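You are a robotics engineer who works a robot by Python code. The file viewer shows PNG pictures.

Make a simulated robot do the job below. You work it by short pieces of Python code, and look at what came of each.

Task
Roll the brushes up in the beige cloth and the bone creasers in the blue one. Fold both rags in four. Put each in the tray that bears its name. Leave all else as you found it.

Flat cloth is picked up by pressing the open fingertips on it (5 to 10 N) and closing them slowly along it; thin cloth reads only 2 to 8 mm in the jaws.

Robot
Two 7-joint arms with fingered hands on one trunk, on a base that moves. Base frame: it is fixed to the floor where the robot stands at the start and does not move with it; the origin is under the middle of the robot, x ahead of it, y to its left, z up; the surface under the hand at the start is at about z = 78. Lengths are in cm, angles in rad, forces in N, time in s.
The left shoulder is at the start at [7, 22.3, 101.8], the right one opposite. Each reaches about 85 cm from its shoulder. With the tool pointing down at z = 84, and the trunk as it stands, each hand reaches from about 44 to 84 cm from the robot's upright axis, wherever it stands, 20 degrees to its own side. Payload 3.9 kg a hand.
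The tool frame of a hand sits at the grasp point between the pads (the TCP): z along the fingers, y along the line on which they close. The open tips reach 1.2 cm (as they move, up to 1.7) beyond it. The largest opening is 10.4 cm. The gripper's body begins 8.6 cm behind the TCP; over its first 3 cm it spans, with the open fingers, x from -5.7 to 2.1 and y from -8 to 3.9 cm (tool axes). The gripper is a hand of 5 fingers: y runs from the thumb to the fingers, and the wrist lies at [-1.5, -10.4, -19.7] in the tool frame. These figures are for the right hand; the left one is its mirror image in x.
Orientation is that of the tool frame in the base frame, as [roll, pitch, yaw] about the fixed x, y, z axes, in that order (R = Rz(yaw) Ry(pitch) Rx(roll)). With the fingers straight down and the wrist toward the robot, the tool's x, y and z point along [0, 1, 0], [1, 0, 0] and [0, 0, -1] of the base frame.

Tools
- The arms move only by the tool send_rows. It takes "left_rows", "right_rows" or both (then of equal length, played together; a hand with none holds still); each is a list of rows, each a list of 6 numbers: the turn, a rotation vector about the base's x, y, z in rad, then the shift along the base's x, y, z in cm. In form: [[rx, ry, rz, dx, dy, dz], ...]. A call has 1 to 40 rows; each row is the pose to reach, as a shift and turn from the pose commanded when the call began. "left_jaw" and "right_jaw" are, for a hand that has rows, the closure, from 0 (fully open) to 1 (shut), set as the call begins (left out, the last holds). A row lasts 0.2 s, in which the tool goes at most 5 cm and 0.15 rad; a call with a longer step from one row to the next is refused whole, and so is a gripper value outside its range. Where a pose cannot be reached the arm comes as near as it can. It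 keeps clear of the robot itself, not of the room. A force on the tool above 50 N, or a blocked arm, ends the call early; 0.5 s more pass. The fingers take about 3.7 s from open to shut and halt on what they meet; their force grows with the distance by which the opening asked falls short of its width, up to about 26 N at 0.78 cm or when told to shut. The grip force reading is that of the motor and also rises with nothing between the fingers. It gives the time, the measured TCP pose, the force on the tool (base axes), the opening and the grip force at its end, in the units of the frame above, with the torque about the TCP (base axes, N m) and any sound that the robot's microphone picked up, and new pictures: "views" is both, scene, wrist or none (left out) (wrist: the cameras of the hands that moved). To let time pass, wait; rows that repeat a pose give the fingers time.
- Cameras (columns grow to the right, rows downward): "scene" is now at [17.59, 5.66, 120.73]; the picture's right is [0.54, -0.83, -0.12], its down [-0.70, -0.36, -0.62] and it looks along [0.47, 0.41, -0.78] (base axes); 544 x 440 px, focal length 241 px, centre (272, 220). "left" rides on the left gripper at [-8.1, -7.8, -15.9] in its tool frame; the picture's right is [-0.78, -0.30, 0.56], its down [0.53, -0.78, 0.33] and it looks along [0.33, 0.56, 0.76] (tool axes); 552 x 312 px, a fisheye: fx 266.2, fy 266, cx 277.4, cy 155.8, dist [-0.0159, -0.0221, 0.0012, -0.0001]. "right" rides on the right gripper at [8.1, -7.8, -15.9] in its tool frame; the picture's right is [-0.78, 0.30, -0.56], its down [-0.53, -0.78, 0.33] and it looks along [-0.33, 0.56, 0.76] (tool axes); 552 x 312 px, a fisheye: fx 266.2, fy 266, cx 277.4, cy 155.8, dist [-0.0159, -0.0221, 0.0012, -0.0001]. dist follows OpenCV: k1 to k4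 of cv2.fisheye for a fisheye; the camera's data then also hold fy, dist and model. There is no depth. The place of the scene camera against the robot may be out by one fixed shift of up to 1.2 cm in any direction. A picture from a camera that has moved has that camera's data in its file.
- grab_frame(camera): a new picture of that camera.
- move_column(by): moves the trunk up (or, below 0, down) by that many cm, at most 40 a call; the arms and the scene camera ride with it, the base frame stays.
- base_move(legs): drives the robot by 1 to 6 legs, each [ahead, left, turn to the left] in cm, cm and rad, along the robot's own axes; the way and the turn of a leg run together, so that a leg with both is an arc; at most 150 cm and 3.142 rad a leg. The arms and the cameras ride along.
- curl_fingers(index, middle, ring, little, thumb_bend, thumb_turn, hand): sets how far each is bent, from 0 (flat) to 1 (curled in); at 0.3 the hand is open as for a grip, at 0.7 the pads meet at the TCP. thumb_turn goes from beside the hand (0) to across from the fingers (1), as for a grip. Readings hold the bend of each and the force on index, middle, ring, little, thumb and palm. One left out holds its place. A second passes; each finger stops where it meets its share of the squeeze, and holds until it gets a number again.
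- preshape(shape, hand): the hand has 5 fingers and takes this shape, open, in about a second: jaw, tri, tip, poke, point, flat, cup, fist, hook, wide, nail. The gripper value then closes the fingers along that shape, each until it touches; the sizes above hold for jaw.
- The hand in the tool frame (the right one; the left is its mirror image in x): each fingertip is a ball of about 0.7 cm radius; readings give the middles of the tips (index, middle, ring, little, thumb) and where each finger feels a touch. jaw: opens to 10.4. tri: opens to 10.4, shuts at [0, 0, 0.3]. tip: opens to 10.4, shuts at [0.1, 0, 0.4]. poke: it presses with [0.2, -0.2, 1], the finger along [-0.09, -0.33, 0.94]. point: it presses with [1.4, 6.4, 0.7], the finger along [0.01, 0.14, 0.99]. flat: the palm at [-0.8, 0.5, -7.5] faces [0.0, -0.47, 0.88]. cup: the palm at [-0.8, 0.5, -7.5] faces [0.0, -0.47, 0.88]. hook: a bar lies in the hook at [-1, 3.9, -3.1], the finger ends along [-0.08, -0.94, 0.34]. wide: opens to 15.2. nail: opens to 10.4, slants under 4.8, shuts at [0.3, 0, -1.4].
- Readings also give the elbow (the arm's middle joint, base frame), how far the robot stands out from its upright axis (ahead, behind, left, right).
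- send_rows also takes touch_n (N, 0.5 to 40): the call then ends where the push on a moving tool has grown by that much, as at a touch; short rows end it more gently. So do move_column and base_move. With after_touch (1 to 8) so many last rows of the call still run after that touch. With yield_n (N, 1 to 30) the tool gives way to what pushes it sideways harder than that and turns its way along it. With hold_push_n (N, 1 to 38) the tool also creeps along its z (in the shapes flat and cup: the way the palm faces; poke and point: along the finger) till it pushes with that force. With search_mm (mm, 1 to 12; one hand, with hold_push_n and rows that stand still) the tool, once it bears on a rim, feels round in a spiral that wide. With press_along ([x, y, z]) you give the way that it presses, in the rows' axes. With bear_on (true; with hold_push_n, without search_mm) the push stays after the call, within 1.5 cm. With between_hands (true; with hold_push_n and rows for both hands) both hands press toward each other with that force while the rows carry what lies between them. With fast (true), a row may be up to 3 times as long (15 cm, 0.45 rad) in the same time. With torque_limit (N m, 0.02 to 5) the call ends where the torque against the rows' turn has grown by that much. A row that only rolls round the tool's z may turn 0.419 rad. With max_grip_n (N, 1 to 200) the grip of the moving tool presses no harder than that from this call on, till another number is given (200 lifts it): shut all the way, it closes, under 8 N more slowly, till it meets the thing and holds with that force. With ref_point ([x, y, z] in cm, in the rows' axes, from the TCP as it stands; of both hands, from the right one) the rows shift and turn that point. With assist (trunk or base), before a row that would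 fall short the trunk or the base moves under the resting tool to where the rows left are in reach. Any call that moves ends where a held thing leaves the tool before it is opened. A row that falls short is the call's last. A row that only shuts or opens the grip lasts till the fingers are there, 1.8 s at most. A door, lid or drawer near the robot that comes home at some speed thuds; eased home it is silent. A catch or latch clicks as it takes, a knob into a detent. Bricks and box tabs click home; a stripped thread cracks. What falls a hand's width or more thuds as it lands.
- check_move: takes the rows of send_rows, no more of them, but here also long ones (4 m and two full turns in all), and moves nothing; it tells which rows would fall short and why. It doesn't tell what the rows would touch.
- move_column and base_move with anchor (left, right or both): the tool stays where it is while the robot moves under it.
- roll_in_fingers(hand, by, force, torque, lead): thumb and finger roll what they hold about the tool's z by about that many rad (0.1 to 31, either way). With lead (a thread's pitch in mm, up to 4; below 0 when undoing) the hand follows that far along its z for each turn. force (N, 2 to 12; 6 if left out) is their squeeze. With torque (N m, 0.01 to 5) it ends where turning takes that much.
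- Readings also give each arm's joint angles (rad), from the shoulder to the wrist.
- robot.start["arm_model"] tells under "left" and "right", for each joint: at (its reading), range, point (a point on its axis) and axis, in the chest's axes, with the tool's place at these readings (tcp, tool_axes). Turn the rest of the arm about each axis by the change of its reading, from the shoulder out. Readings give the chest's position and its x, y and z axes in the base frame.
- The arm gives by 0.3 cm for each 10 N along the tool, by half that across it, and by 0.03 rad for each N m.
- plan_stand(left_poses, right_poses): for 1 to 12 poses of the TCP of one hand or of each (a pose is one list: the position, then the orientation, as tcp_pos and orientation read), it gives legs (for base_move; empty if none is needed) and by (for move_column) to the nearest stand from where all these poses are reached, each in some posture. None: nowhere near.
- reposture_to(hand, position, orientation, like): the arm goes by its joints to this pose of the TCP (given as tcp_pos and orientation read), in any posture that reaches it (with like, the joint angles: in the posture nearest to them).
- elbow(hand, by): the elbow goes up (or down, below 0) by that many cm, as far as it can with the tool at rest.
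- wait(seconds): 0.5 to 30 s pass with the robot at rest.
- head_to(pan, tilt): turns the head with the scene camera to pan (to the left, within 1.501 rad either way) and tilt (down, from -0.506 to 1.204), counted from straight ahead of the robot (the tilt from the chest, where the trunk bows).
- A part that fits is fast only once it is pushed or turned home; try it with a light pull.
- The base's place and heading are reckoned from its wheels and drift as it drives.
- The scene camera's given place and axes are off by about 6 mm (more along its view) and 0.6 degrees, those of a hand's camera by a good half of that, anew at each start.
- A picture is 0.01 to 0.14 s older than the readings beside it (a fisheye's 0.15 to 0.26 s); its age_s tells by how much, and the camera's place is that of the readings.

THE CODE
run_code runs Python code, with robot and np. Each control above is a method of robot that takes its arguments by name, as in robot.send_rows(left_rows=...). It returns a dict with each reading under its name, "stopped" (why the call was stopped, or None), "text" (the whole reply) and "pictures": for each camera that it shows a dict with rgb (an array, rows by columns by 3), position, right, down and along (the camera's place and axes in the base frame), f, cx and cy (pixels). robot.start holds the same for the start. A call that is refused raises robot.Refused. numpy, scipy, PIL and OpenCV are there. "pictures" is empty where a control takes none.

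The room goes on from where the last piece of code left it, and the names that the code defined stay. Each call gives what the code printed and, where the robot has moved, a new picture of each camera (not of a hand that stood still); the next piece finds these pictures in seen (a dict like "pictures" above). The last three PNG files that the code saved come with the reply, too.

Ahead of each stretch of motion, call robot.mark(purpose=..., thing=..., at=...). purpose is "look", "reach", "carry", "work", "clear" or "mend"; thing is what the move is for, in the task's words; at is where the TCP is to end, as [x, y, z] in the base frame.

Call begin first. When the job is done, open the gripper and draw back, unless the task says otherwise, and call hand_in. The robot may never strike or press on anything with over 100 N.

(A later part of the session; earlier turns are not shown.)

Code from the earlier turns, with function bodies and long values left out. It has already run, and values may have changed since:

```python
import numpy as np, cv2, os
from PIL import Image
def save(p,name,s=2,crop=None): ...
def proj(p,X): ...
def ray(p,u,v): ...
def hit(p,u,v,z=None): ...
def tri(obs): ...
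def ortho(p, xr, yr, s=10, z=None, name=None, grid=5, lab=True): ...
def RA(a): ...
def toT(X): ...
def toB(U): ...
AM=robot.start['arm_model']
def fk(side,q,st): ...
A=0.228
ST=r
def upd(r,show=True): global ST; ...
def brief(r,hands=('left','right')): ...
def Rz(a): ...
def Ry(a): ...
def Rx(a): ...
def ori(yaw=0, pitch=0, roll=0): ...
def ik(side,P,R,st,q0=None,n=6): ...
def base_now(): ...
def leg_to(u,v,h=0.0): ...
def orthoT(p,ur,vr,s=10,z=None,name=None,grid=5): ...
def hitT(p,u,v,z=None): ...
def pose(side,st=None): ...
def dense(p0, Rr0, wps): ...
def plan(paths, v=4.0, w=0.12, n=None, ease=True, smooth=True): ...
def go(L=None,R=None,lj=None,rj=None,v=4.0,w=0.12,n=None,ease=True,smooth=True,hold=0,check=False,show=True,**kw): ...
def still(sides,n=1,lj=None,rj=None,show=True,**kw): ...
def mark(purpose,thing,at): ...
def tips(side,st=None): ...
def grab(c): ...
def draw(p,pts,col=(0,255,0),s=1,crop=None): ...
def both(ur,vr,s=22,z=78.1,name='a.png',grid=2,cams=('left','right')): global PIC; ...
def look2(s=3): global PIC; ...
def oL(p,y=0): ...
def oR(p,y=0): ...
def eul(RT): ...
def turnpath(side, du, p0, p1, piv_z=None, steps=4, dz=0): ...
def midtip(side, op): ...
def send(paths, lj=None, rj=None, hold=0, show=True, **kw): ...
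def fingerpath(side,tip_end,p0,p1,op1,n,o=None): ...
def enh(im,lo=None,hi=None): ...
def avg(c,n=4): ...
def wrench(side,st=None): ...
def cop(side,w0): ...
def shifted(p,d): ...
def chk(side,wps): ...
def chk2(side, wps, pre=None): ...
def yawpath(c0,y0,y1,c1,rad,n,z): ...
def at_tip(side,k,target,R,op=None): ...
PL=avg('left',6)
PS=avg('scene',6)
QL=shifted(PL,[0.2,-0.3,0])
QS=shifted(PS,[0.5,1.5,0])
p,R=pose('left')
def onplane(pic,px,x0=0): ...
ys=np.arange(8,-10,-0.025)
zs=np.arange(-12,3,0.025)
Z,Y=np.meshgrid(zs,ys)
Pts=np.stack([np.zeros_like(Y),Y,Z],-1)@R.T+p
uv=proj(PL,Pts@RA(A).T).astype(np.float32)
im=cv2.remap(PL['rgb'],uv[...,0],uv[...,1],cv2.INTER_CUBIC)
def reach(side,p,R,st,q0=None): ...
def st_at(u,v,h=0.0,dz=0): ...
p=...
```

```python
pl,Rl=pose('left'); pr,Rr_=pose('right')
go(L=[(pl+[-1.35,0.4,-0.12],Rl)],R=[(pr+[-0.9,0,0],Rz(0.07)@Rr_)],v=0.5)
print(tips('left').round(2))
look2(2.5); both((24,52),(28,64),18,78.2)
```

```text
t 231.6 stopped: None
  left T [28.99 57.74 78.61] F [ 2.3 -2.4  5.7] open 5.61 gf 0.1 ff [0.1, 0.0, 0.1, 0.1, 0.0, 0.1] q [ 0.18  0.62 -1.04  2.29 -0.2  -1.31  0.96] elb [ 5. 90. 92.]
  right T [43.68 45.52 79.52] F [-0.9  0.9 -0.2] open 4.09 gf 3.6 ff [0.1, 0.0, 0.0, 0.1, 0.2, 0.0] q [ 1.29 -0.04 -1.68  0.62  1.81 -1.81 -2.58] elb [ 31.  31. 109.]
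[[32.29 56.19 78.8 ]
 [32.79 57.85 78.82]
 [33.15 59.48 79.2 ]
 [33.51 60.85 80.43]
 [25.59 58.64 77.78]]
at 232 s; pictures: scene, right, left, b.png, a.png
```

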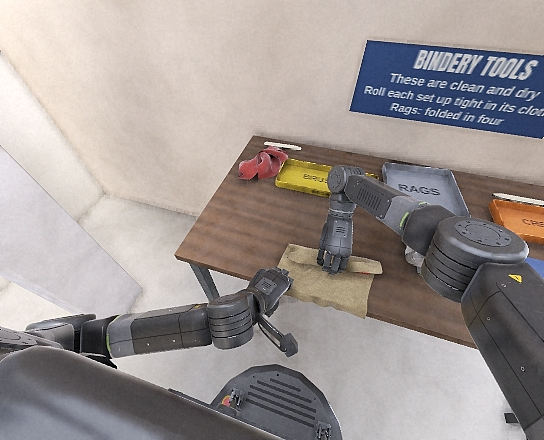

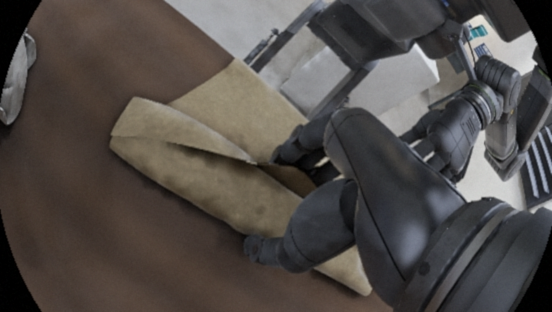

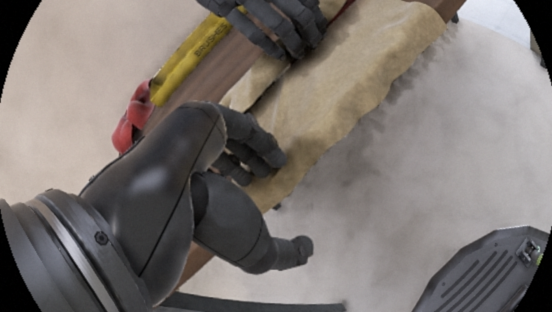

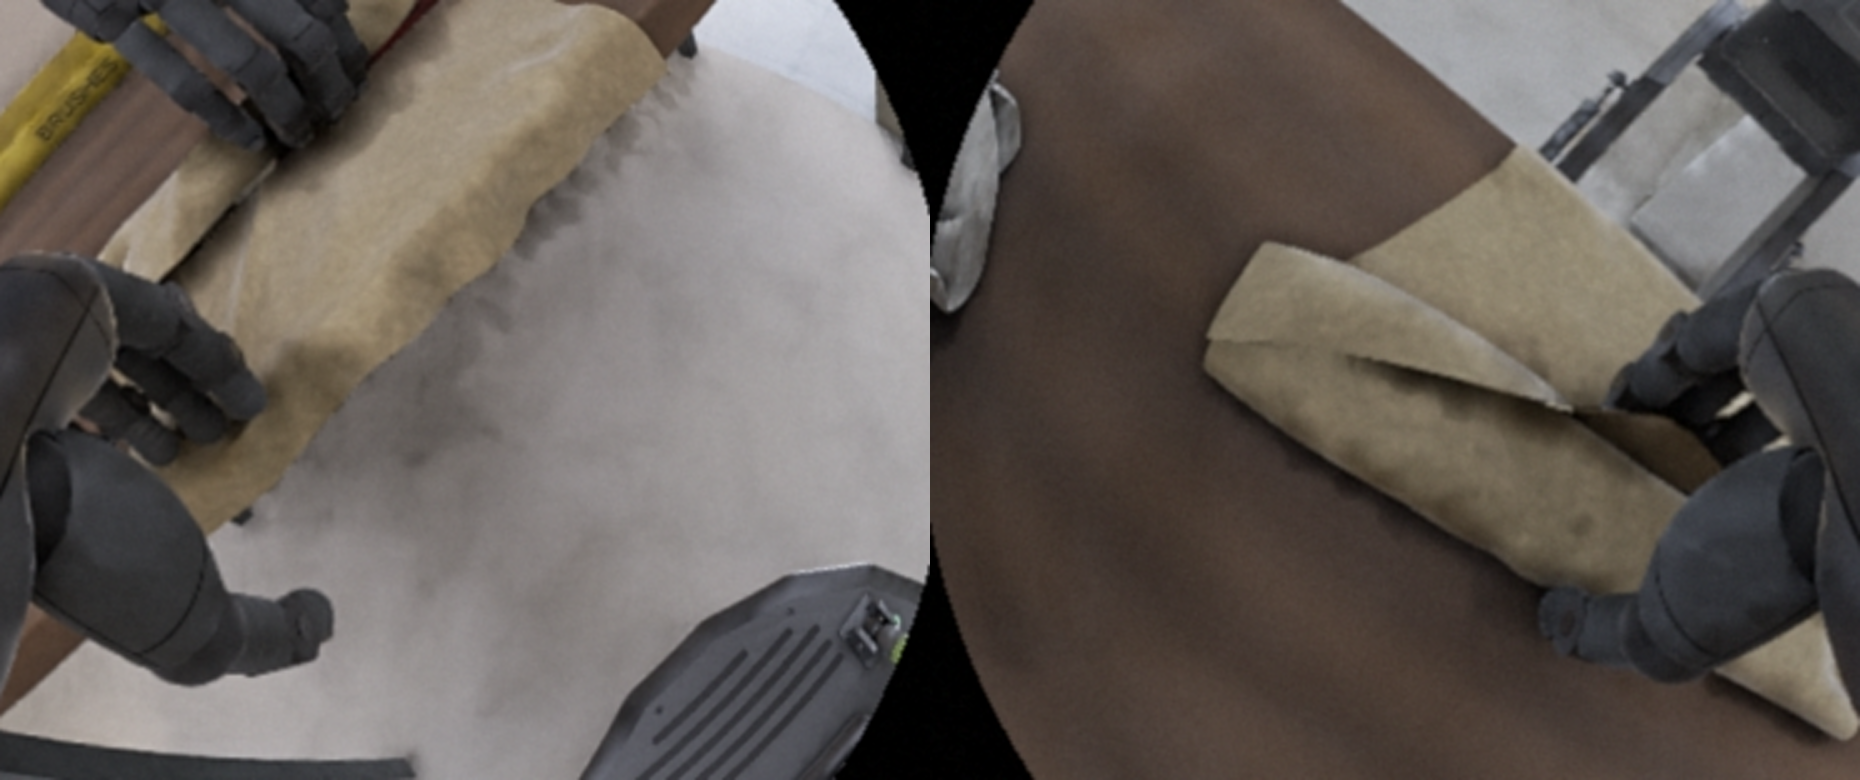

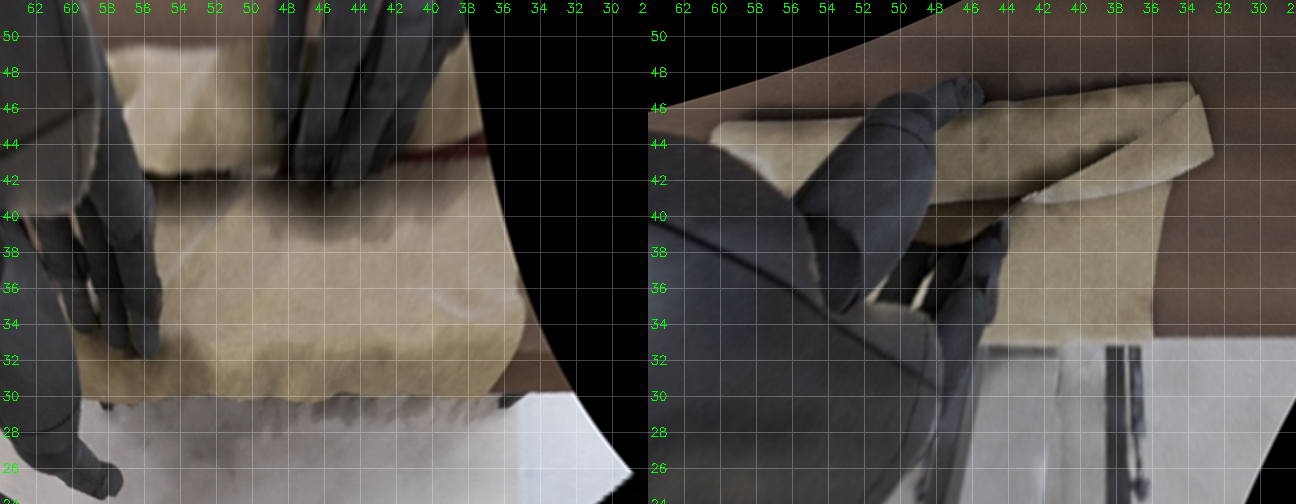

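```python
def oS(side,pitch,yaw=0,roll=0.17): return ori(yaw,pitch,-roll if side=='left' else roll)
def thumbloc(op): return np.array([0,-(0.8+op/2*0.985),0.27])
def at_thumb(t,R,op): return np.array(t,float)-R@thumbloc(op)
pl,Rl=pose('left'); pr,Rr_=pose('right')
RLs=oS('left',-0.9);RRs=oS('right',-0.9)
tl=at_thumb((29.3,59,75.0),RLs,5.6); tr_=at_thumb((29.3,40,75.0),RRs,5.6)
print(tl,tr_)
Lp=[(pl+[0,0,0.6],Rl),(pl+[0,0.5,2],Rl),(pl+[0,1,2.3],ori(-0.2,-0.3,-0.05)),(pl+[0.5,1,2],ori(-0.1,-0.55,-0.1)),(tl+[0,0,1.5],oS('left',-0.8)),(tl,RLs)]
Rp=[(pr+[0,0,0.3],Rr_),(pr+[0,0,6],Rr_),(np.array([41,41,88.]),ori(2.1,0,0)),(np.array([37,38,87.]),ori(0.9,-0.15,0.1)),(tr_+[0,-1,3],ori(0.15,-0.7,0.17)),(tr_,RRs)]
c=go(L=Lp,R=Rp,v=[0.15,3,4,4,4,2],w=0.145,check=True,ease=False)
```

```text
[31.3032388  59.04567923 77.95249246] [31.3032388  39.95432077 77.95249246]
31 rows: right hand would fall short: row 31 (row 31: joint 3, 6 at its end (1 is at the shoulder); short by 0.5 cm and 1.187 rad; another posture of the arm reaches the last pose; with assist the robot looks for a place from which the rows are in reach)
left fingertips at the last pose, as now bent (base frame): [[19.6, 64.5, 80.2], [19.5, 66.2, 80.1], [19.0, 67.9, 80.2], [18.0, 69.3, 81.0], [15.1, 64.1, 74.7]]
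right fingertips at the last pose, as now bent (base frame): [[23.3, 47.1, 79.9], [23.8, 45.5, 79.7], [24.2, 43.8, 79.7], [23.5, 41.9, 80.0], [19.8, 45.5, 75.2]]
at 232 s; pictures: scene
```

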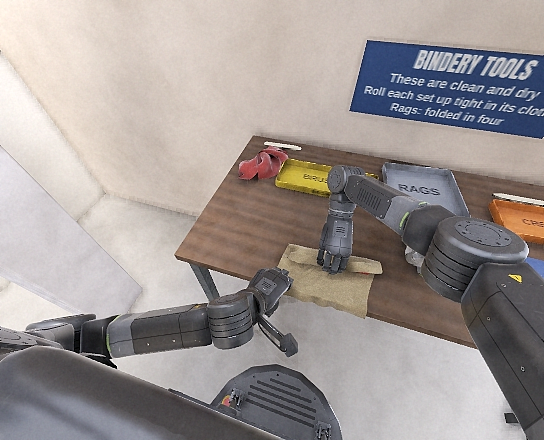

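```python
mark('clear','beige cloth',(37,38,87))
go(L=Lp[:4],R=Rp[:4],v=[0.15,3,4,4],w=0.145,ease=False,rj=0.46,max_grip_n=12)
mark('reach','beige cloth',tr_)
c=go(L=Lp[4:],R=Rp[4:],v=[4,2],w=0.145,check=True)
if 'every row' in c['text']:
    go(L=Lp[4:],R=Rp[4:],v=[4,2],w=0.145)
    print(tips('left').round(2));print(tips('right').round(2))
    look2(2.5)
    p=avg('scene',4); save(p,'s.png',6,(250,210,410,340))
```

```text
t 238.3 stopped: None
  left T [29.44 58.79 80.43] F [-0.4 -0.   0.3] open 5.64 gf 0.0 ff [0.0, 0.0, 0.0, 0.0, 0.0, 0.1] q [-0.07  0.67 -1.02  2.26 -0.84 -1.03  1.36] elb [-2. 92. 92.]
  right T [37.02 38.01 87.07] F [ 0.  -0.3 -0.2] open 5.61 gf 0.1 ff [0.1, 0.0, 0.0, 0.0, 0.1, 0.0] q [ 1.2   1.06 -1.59  2.1   1.1  -0.56  0.28] elb [ 16.   0. 112.]
10 rows: every row is in reach
left fingertips at the last pose, as now bent (base frame): [[19.7, 64.5, 80.5], [19.5, 66.2, 80.4], [19.0, 67.8, 80.4], [18.0, 69.2, 81.2], [15.2, 64.0, 74.9]]
right fingertips at the last pose, as now bent (base frame): [[23.7, 47.2, 80.5], [24.3, 45.6, 80.3], [24.7, 43.9, 80.3], [24.5, 42.1, 81.2], [19.5, 45.6, 75.0]]
t 241.4 stopped: None
  left T [31.29 59.03 77.92] F [-0.5  0.1  0.5] open 5.64 gf 0.1 ff [0.1, 0.0, 0.0, 0.1, 0.1, 0.0] q [-0.13  0.58 -1.04  1.91 -1.57 -0.98  1.96] elb [-4. 89. 91.]
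  right T [31.32 39.92 77.99] F [ 0.4  0.5 -0.6] open 5.61 gf 0.1 ff [0.0, 0.1, 0.0, 0.0, 0.0, 0.0] q [-0.11  0.64 -1.06  1.93 -1.54 -1.    1.98] elb [-3. 10. 92.]
[[33.73 58.35 80.65]
 [33.96 60.04 80.45]
 [33.86 61.75 80.51]
 [33.21 63.35 81.25]
 [29.28 58.98 74.93]]
[[33.77 40.57 80.56]
 [34.   38.86 80.39]
 [33.86 37.19 80.4 ]
 [33.33 35.5  81.32]
 [29.35 39.93 74.96]]
at 241 s; pictures: scene, right, left, b.png, s.png
```

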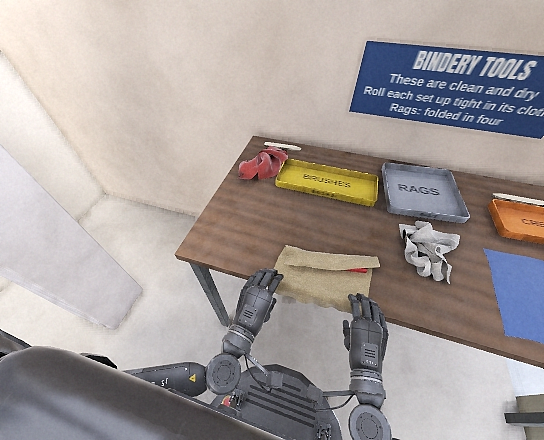

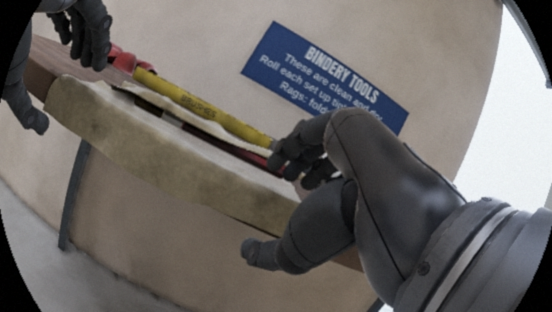

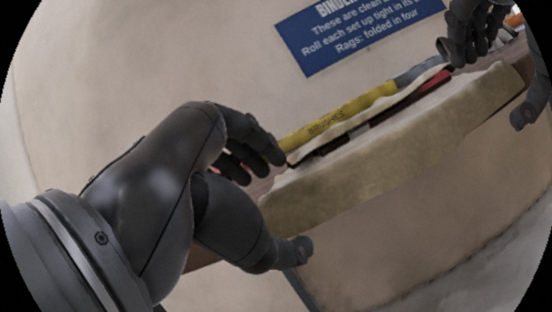

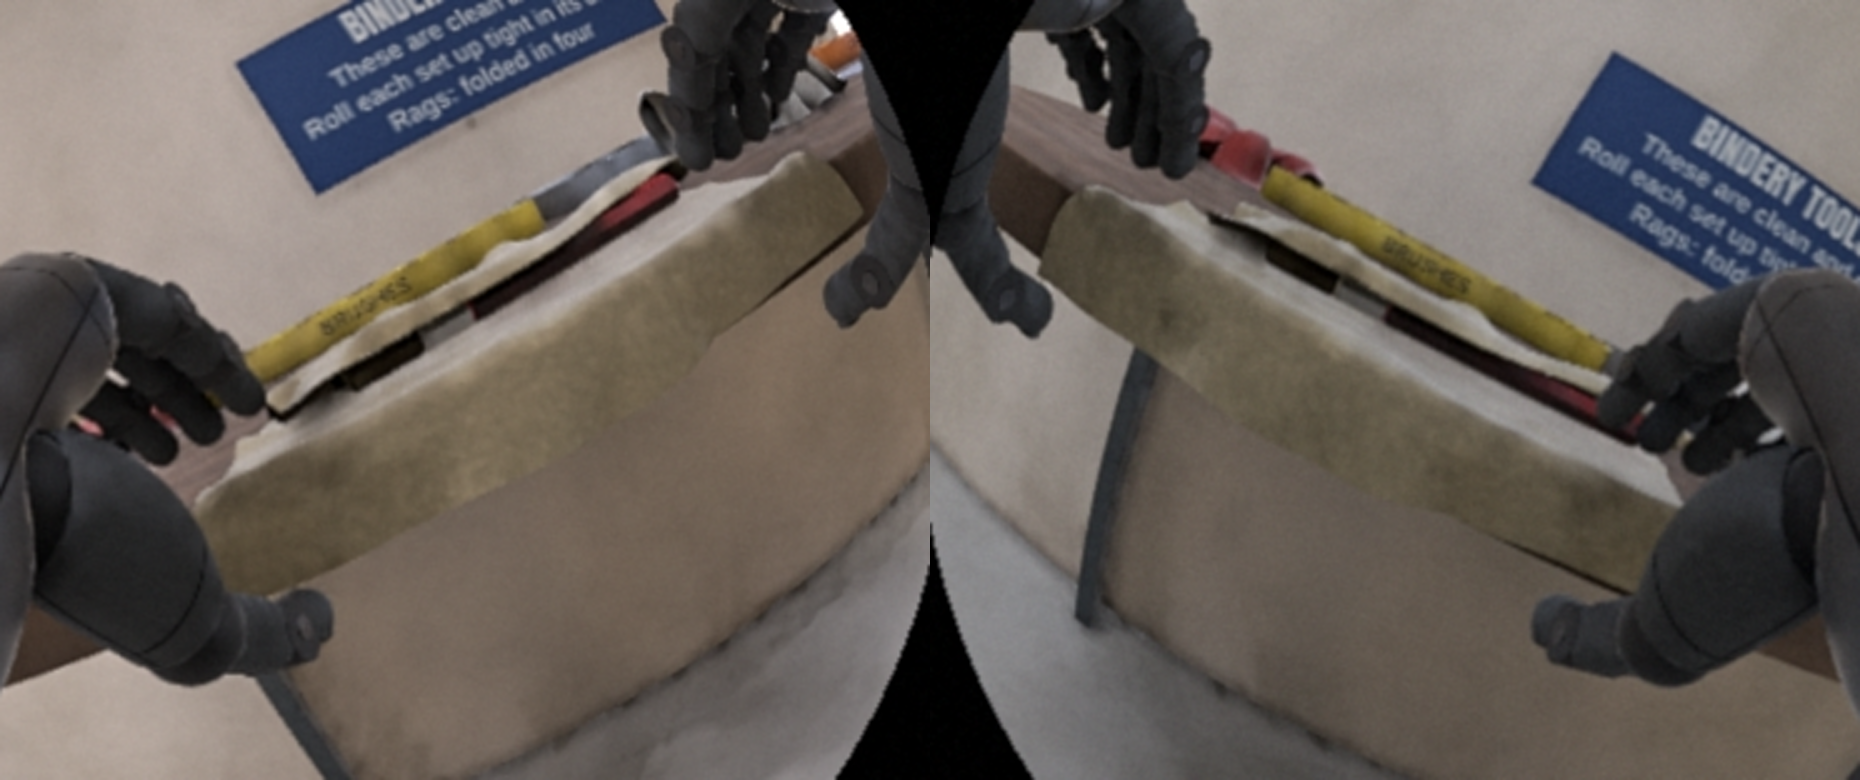

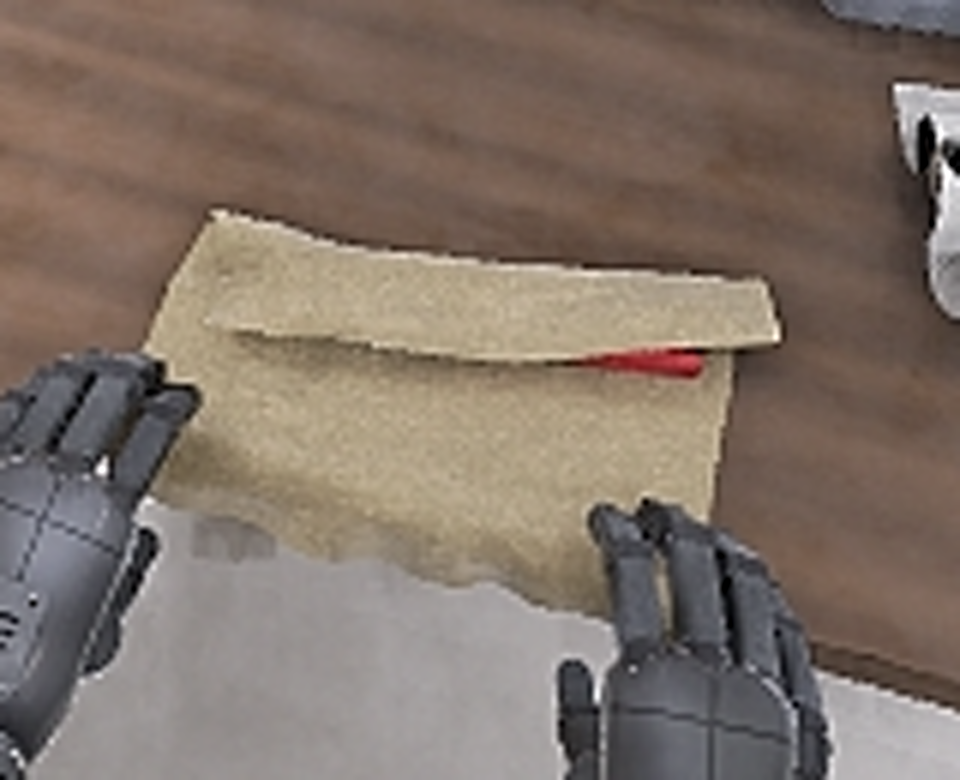

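```python
PL=avg('left',4);PR=avg('right',4);PS=avg('scene',4)
def planeview(pic,u,vr,zr,s=30,grid=1):
    vs=vr[1]-np.arange(int((vr[1]-vr[0])*s))/s; zs=zr[1]-np.arange(int((zr[1]-zr[0])*s))/s
    V,Z=np.meshgrid(vs,zs); P=np.stack([np.full_like(V,u),V,Z],-1)
    uv=proj(pic,P@RA(A).T).astype(np.float32); im=cv2.remap(pic['rgb'],uv[...,0],uv[...,1],cv2.INTER_CUBIC)
    o=im.copy()
    for zz in range(int(zr[0])+1,int(zr[1])+1):
        r=int((zr[1]-zz)*s); cv2.line(o,(0,r),(o.shape[1],r),(255,255,255),1)
    im=cv2.addWeighted(im,.8,o,.2,0)
    for zz in range(int(zr[0])+1,int(zr[1])+1): cv2.putText(im,str(zz),(2,int((zr[1]-zz)*s)+4),0,0.4,(0,255,0),1)
    for v in range(int(vr[0])+2,int(vr[1]),2): cv2.putText(im,str(v),(int((vr[1]-v)*s)-8,12),0,0.4,(0,255,0),1)
    return im
a=planeview(PL,31.5,(30,68),(72,83));b=planeview(PR,31.5,(30,68),(72,83))
c=orthoT(PS,(26,38),(30,68),30,z=75.8,grid=1)
Image.fromarray(np.vstack([a,b,c])).save('a.png')
print(toT(PL['position']),toT(PR['position']))
```

```text
[13.14430366 53.46258674 82.33      ] [13.07694123 45.42993075 82.57      ]
at 241 s; pictures: a.png
```

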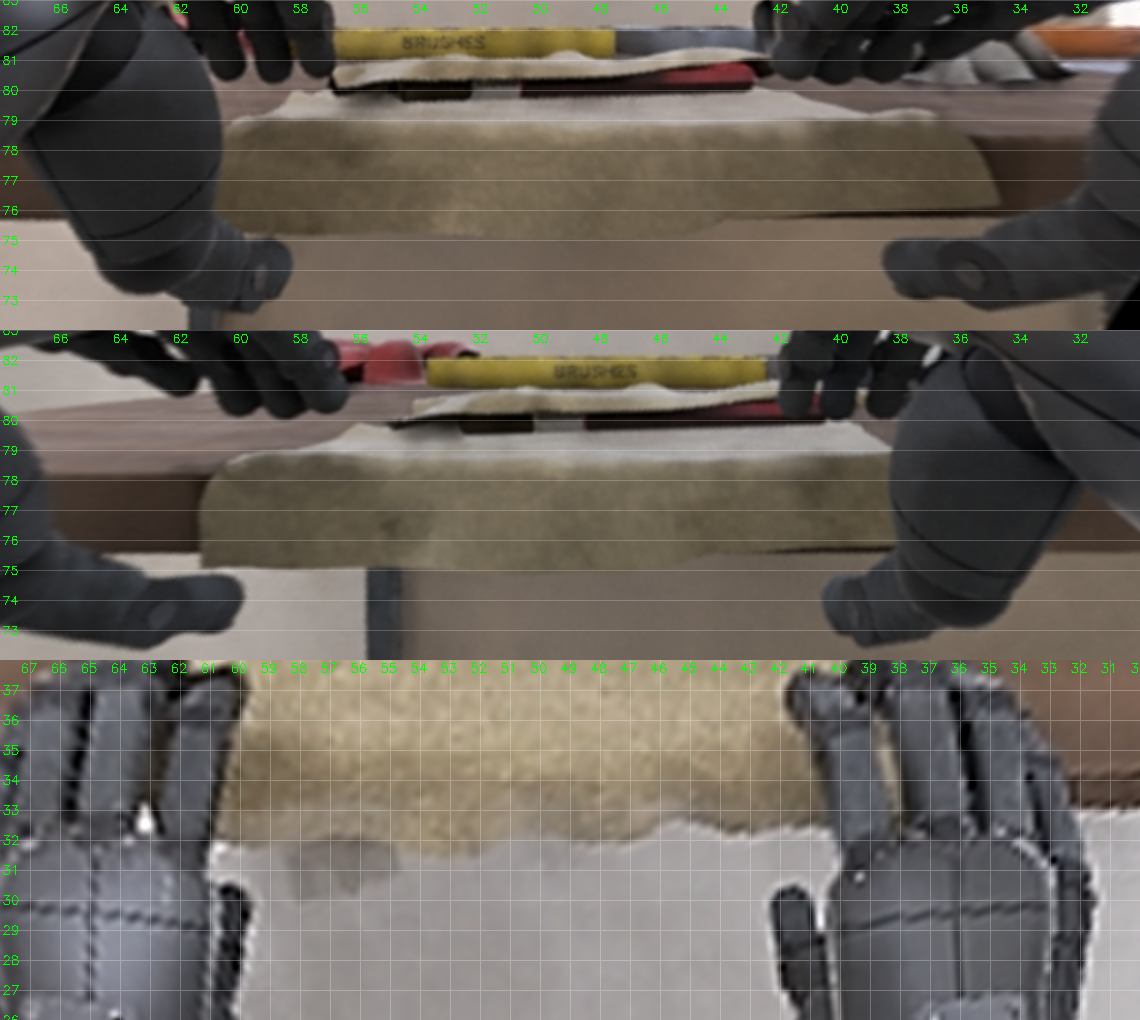

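```python
def TH(side,u,v,z,pit,op=5.6,yaw=0): 
    R=oS(side,pit,yaw); return (at_thumb((u,v,z),R,op),R)
Lp=[TH('left',30.2,58.6,73.9,-1.05),TH('left',31.6,58.6,74.0,-1.15),TH('left',31.6,58.6,76.6,-1.15)]
Rp=[TH('right',30.4,39.6,74.3,-1.05),TH('right',31.65,39.6,74.5,-1.15),TH('right',31.65,39.6,76.8,-1.15)]
c=go(L=Lp,R=Rp,v=[1.2,0.8,0.7],check=True)
if 'every row' in c['text']:
    go(L=Lp,R=Rp,v=[1.2,0.8,0.7],touch_n=5)
    print(tips('left').round(2));print(tips('right').round(2))
    look2(2.5)
    p=avg('scene',4); save(p,'s.png',6,(250,210,410,340))
```

```text
8 rows: every row is in reach
left fingertips at the last pose, as now bent (base frame): [[20.5, 64.2, 83.1], [20.4, 65.9, 83.0], [19.9, 67.6, 83.0], [18.7, 69.0, 83.6], [17.5, 64.2, 76.5]]
right fingertips at the last pose, as now bent (base frame): [[24.6, 47.0, 83.2], [25.2, 45.5, 83.1], [25.6, 43.8, 83.1], [25.2, 41.9, 83.8], [21.9, 45.8, 76.7]]
t 243.9 stopped: None
  left T [32.73 58.68 79.95] F [-0.6 -0.1  0.2] open 5.64 gf 0.0 ff [0.1, 0.0, 0.0, 0.0, 0.1, 0.1] q [-0.06  0.55 -1.09  1.77 -1.85 -1.09  2.16] elb [-2. 88. 90.]
  right T [32.85 39.61 80.17] F [ 0.4  0.1 -1. ] open 5.61 gf 0.0 ff [0.1, 0.1, 0.0, 0.0, 0.0, 0.0] q [-0.05  0.62 -1.09  1.79 -1.83 -1.12  2.19] elb [-1. 10. 91.]
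[[34.44 57.95 83.18]
 [34.72 59.64 83.05]
 [34.63 61.35 83.11]
 [33.83 62.95 83.69]
 [31.49 58.67 76.56]]
[[34.57 40.27 83.28]
 [34.85 38.56 83.17]
 [34.72 36.89 83.14]
 [33.98 35.2  83.91]
 [31.71 39.6  76.74]]
at 244 s; pictures: scene, right, left, b.png, s.png
```

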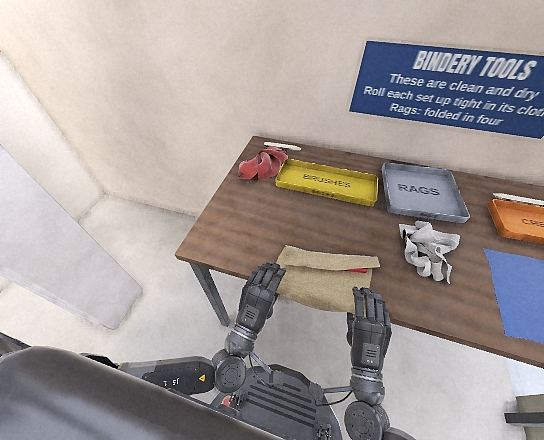

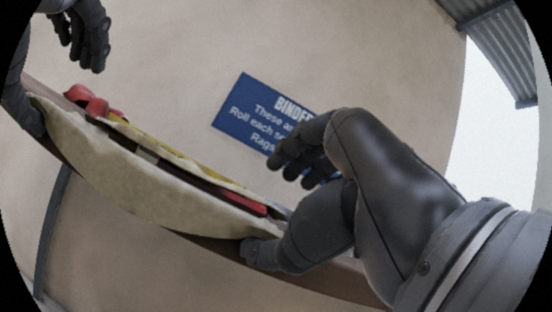

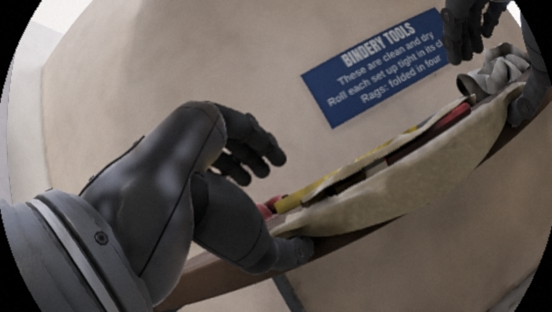

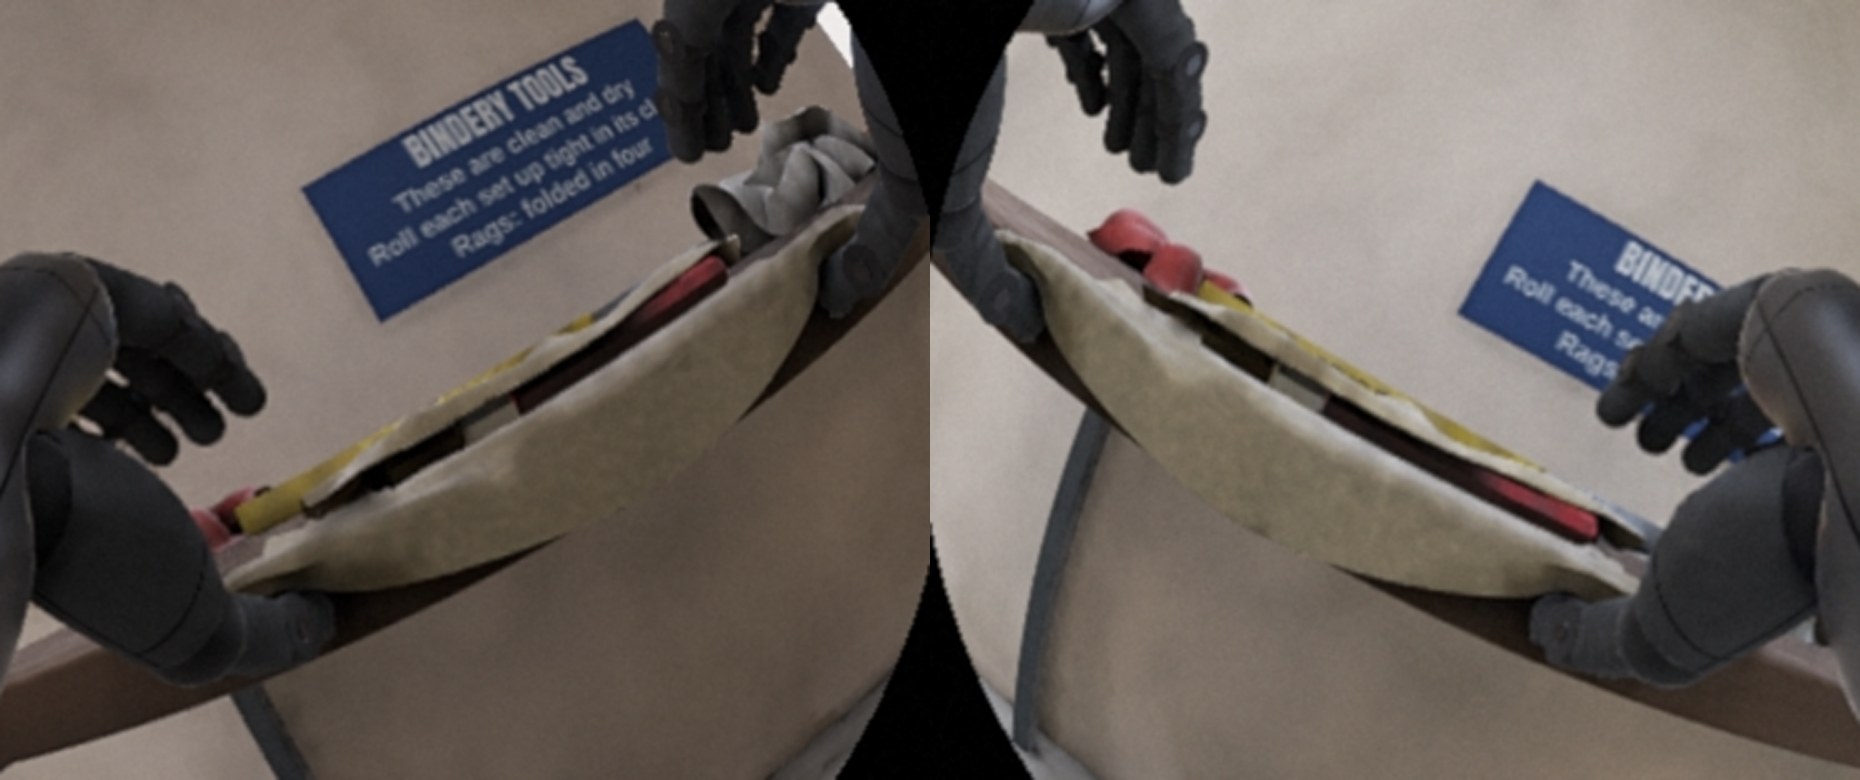

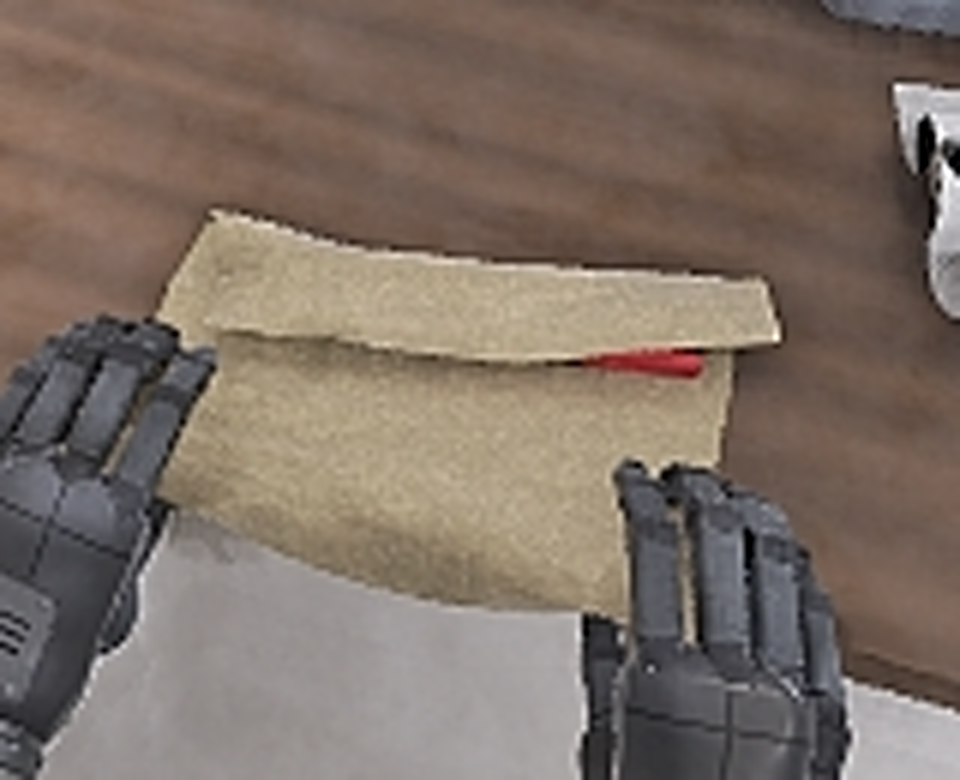

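```python
def closepath(side,t1,pit0,pit1,n,op1=0.0,yaw=0,lag=0.0):
    op0=ST[side+'_opening']; t0=tips(side)[4]; out=[]
    for k in range(1,n+1):
        f=k/n; op=max(op1,op0-2.8*max(0,0.2*k-lag)); R=oS(side,pit0+(pit1-pit0)*f,yaw)
        out.append((at_thumb(t0+(np.array(t1)-t0)*f,R,op),R))
    return out
mark('reach','beige cloth',(31.8,58.6,78.7))
send({'left':closepath('left',(31.5,58.6,77.9),-1.15,-1.15,11),'right':closepath('right',(31.6,39.6,77.9),-1.15,-1.15,11)},lj=1,rj=1,hold=2,max_grip_n=12)
print(tips('left').round(2));print(tips('right').round(2))
look2(2.5)
```

```text
t 247.1 stopped: None
  left T [31.56 58.65 78.77] F [-1.2  0.6  2.1] open 0.0 gf 11.6 ff [0.1, 0.0, 0.0, 0.0, 0.0, 0.0] q [-0.07  0.54 -1.11  1.72 -1.89 -1.13  2.2 ] elb [-2. 88. 90.]
  right T [31.75 39.49 78.81] F [1.2 0.3 2.3] open 0.0 gf 12.4 ff [0.0, 0.0, 0.1, 0.0, 0.0, 0.1] q [-0.06  0.61 -1.11  1.74 -1.87 -1.15  2.23] elb [-2. 11. 91.]
[[32.07 57.98 79.  ]
 [32.22 59.72 78.63]
 [32.02 61.49 78.57]
 [31.18 63.01 79.01]
 [31.58 58.58 77.91]]
[[32.15 40.   79.01]
 [32.56 38.4  78.79]
 [32.25 36.74 78.7 ]
 [31.23 35.08 79.02]
 [31.66 39.32 77.82]]
at 247 s; pictures: scene, right, left, b.png
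```

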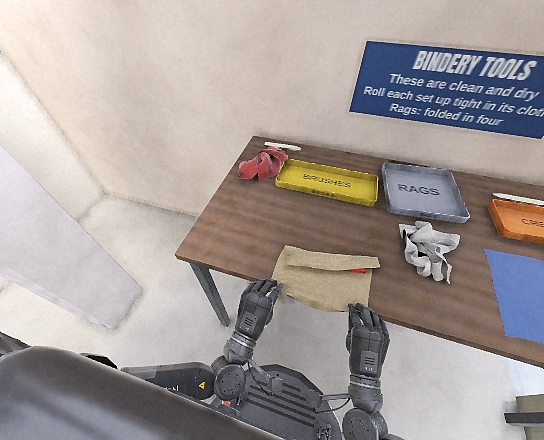

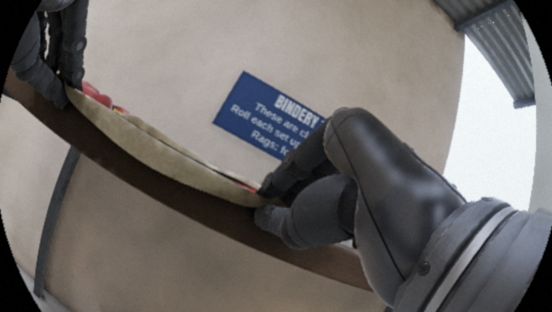

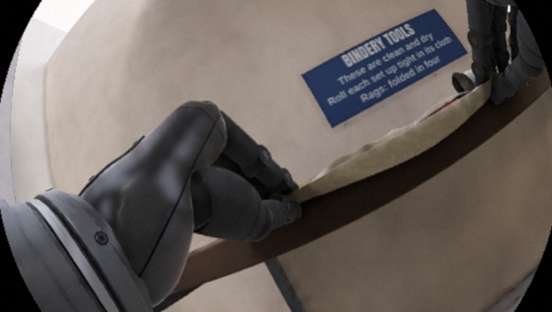

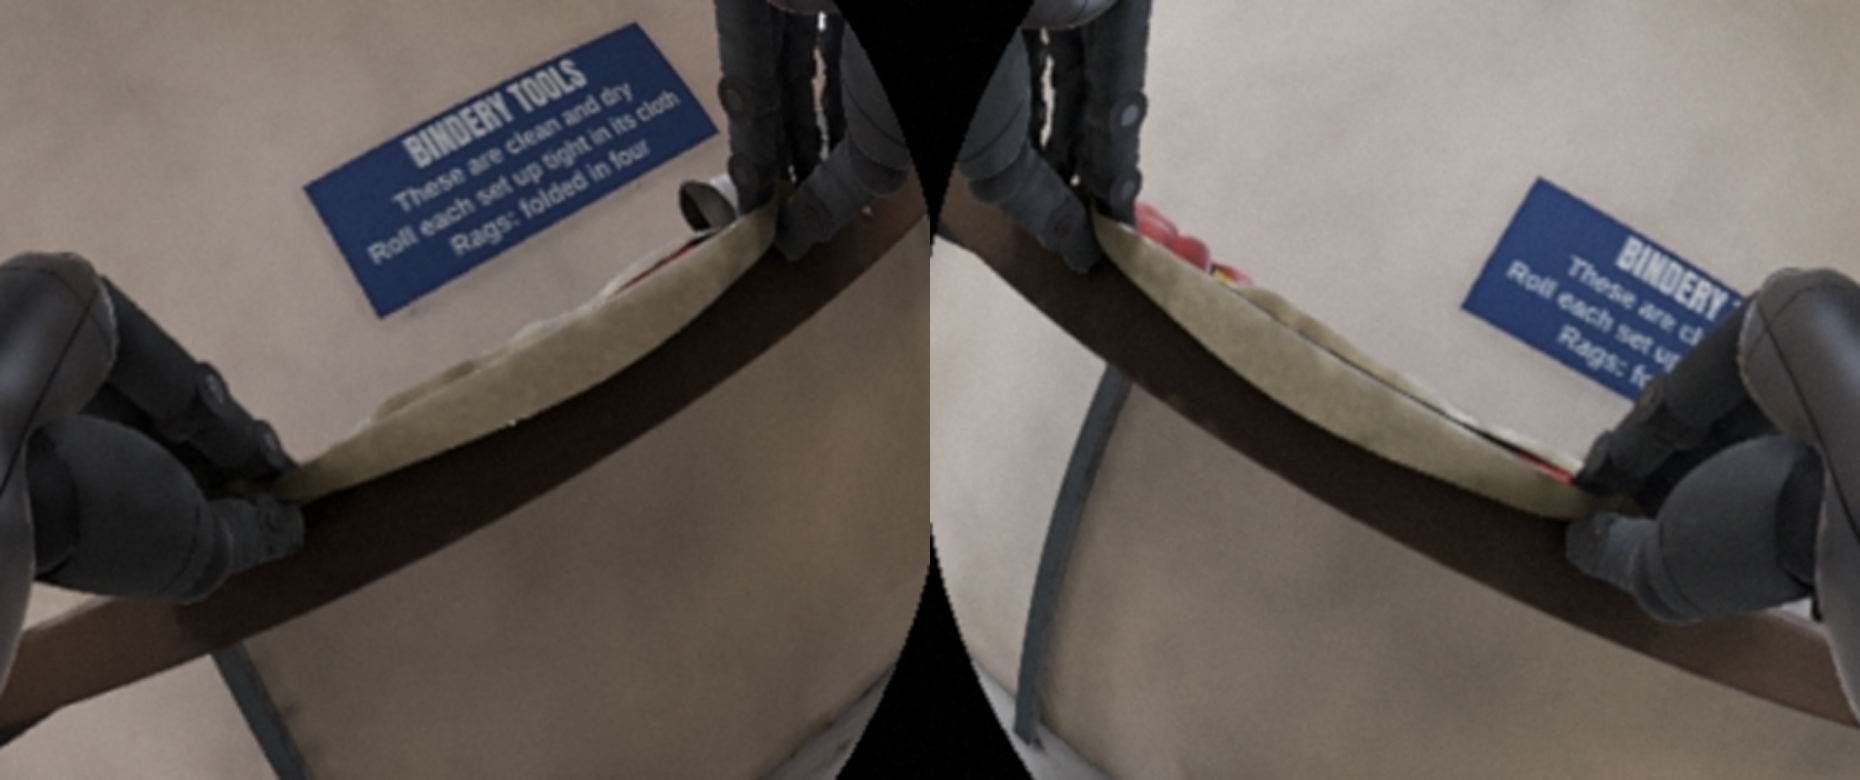

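```python
PS=avg('scene',6);QS=shifted(PS,[0.5,1.5,0])
Image.fromarray(np.vstack([orthoT(QS,(28,52),(28,66),24,z=z,grid=2) for z in (78.2,79.7)])).save('a.png')
```

```text
at 248 s; pictures: a.png
```

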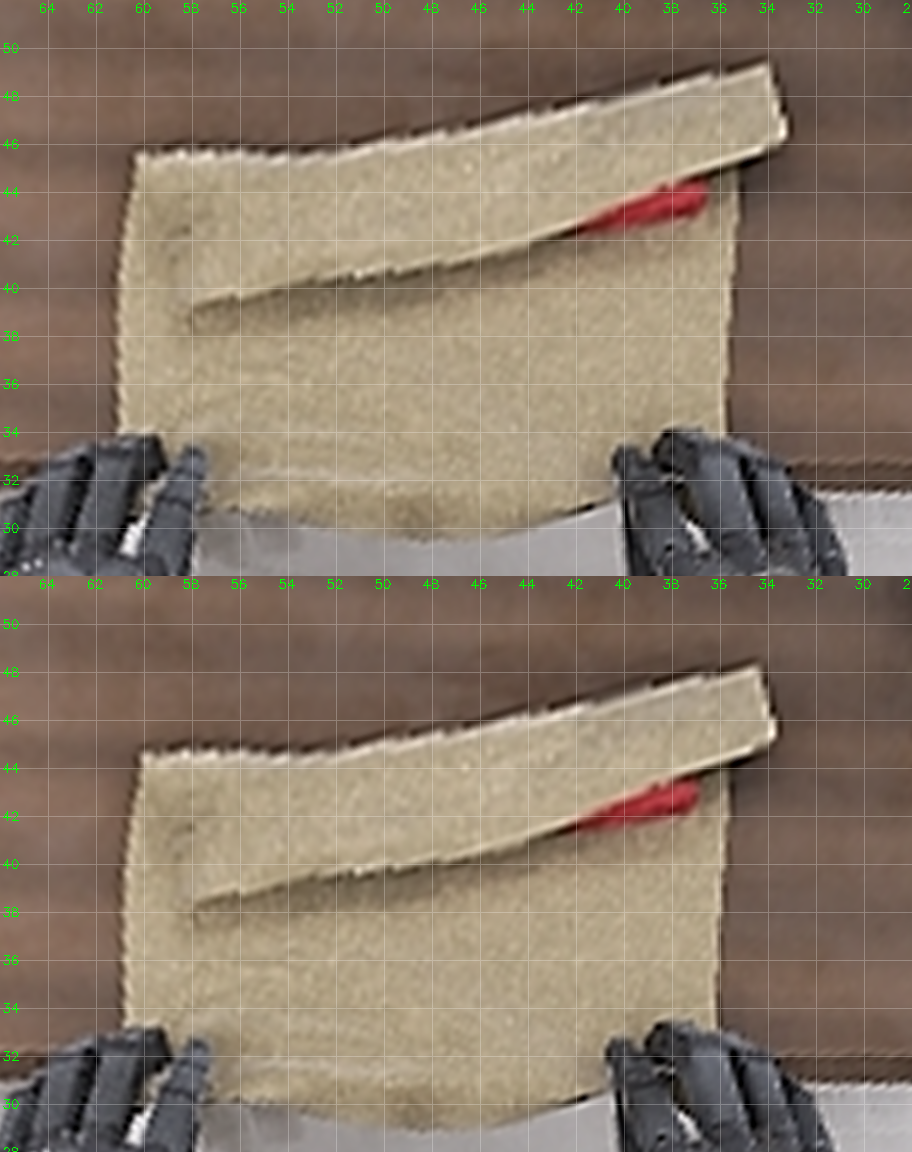

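```python
Cb=np.array([40.8,47.0]); yb=0.17; nb=np.array([np.cos(yb),np.sin(yb)]); tb=np.array([-np.sin(yb),np.cos(yb)])
def NT(n,t,z): return np.r_[Cb+n*nb+t*tb,z]
def arc(side,L,t0,dt,ths,slack=0.95):
    out=[]
    for th in ths:
        a=np.radians(th); r=slack*L; f=th/170
        if th<=90: n=-r*np.cos(a)+0.4*(th/90)**2; z=78.3+r*np.sin(a)-0.15*(th/90)**2
        else: n=0.4-(r-1.75)*np.cos(a); z=79.9+(r-1.75)*np.sin(a)
        pit=np.interp(th,[0,90,170],[-1.15,-0.25,0.3]); R=oS(side,pit,0.25*min(1,f))
        out.append((NT(n,t0+dt*f,z)-R@np.array([0,0,0.3]),R))
    return out
ths=[20,40,60,80,100,120,140]
Lp=arc('left',6.8,12.9,-1.5,ths); Rp=arc('right',10.0,-5.9,-1.5,ths)
for a,b in zip(Lp,Rp): print(a[0].round(1),b[0].round(1),np.linalg.norm(a[0]-b[0]).round(1))
c=go(L=Lp,R=Rp,v=2,w=0.11,check=True)
if 'every row' in c['text']:
    mark('work','beige cloth',Rp[-1][0])
    go(L=Lp,R=Rp,v=2,w=0.11)
    look2(2.5); both((32,58),(28,66),16,79.5)
```

```text
[32.4 58.6 80.7] [32.8 39.4 81.7] 19.1
[33.7 58.6 82.6] [34.6 39.6 84.6] 19.1
[35.5 58.7 84.1] [37.2 39.8 86.7] 19.1
[37.8 58.9 84.8] [40.5 40.2 87.8] 19.1
[39.9 59.1 84.8] [43.6 40.6 87.8] 19.1
[41.5 59.2 84.3] [46.2 40.8 86.9] 19.1
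[42.8 59.2 83.2] [48.3 41.  85.2] 19.1
15 rows: every row is in reach
left fingertips at the last pose, as now bent (base frame): [[29.0, 66.7, 82.9], [28.0, 68.2, 82.5], [27.2, 69.8, 82.7], [26.7, 71.3, 83.6], [27.7, 66.9, 82.8]]
right fingertips at the last pose, as now bent (base frame): [[37.7, 51.5, 84.7], [38.4, 50.0, 84.2], [38.9, 48.4, 84.5], [39.7, 46.9, 85.6], [36.9, 50.4, 84.8]]
t 251.8 stopped: None
  left T [42.9  59.12 83.13] F [ 0.3 -0.1  0.2] open 0.0 gf 5.1 ff [0.0, 0.0, 0.0, 0.0, 0.1, 0.0] q [ 0.42  0.28 -0.61  1.95  0.14 -1.62  0.94] elb [13. 80. 90.]
  right T [48.26 41.04 84.99] F [ 0.5 -0.5 -0.3] open 0.0 gf 5.5 ff [0.0, 0.0, 0.0, 0.0, 0.1, 0.0] q [ 0.81  0.55 -0.92  1.74  0.68 -1.28  0.77] elb [21. 12. 99.]
at 252 s; pictures: scene, right, left, b.png, a.png
```

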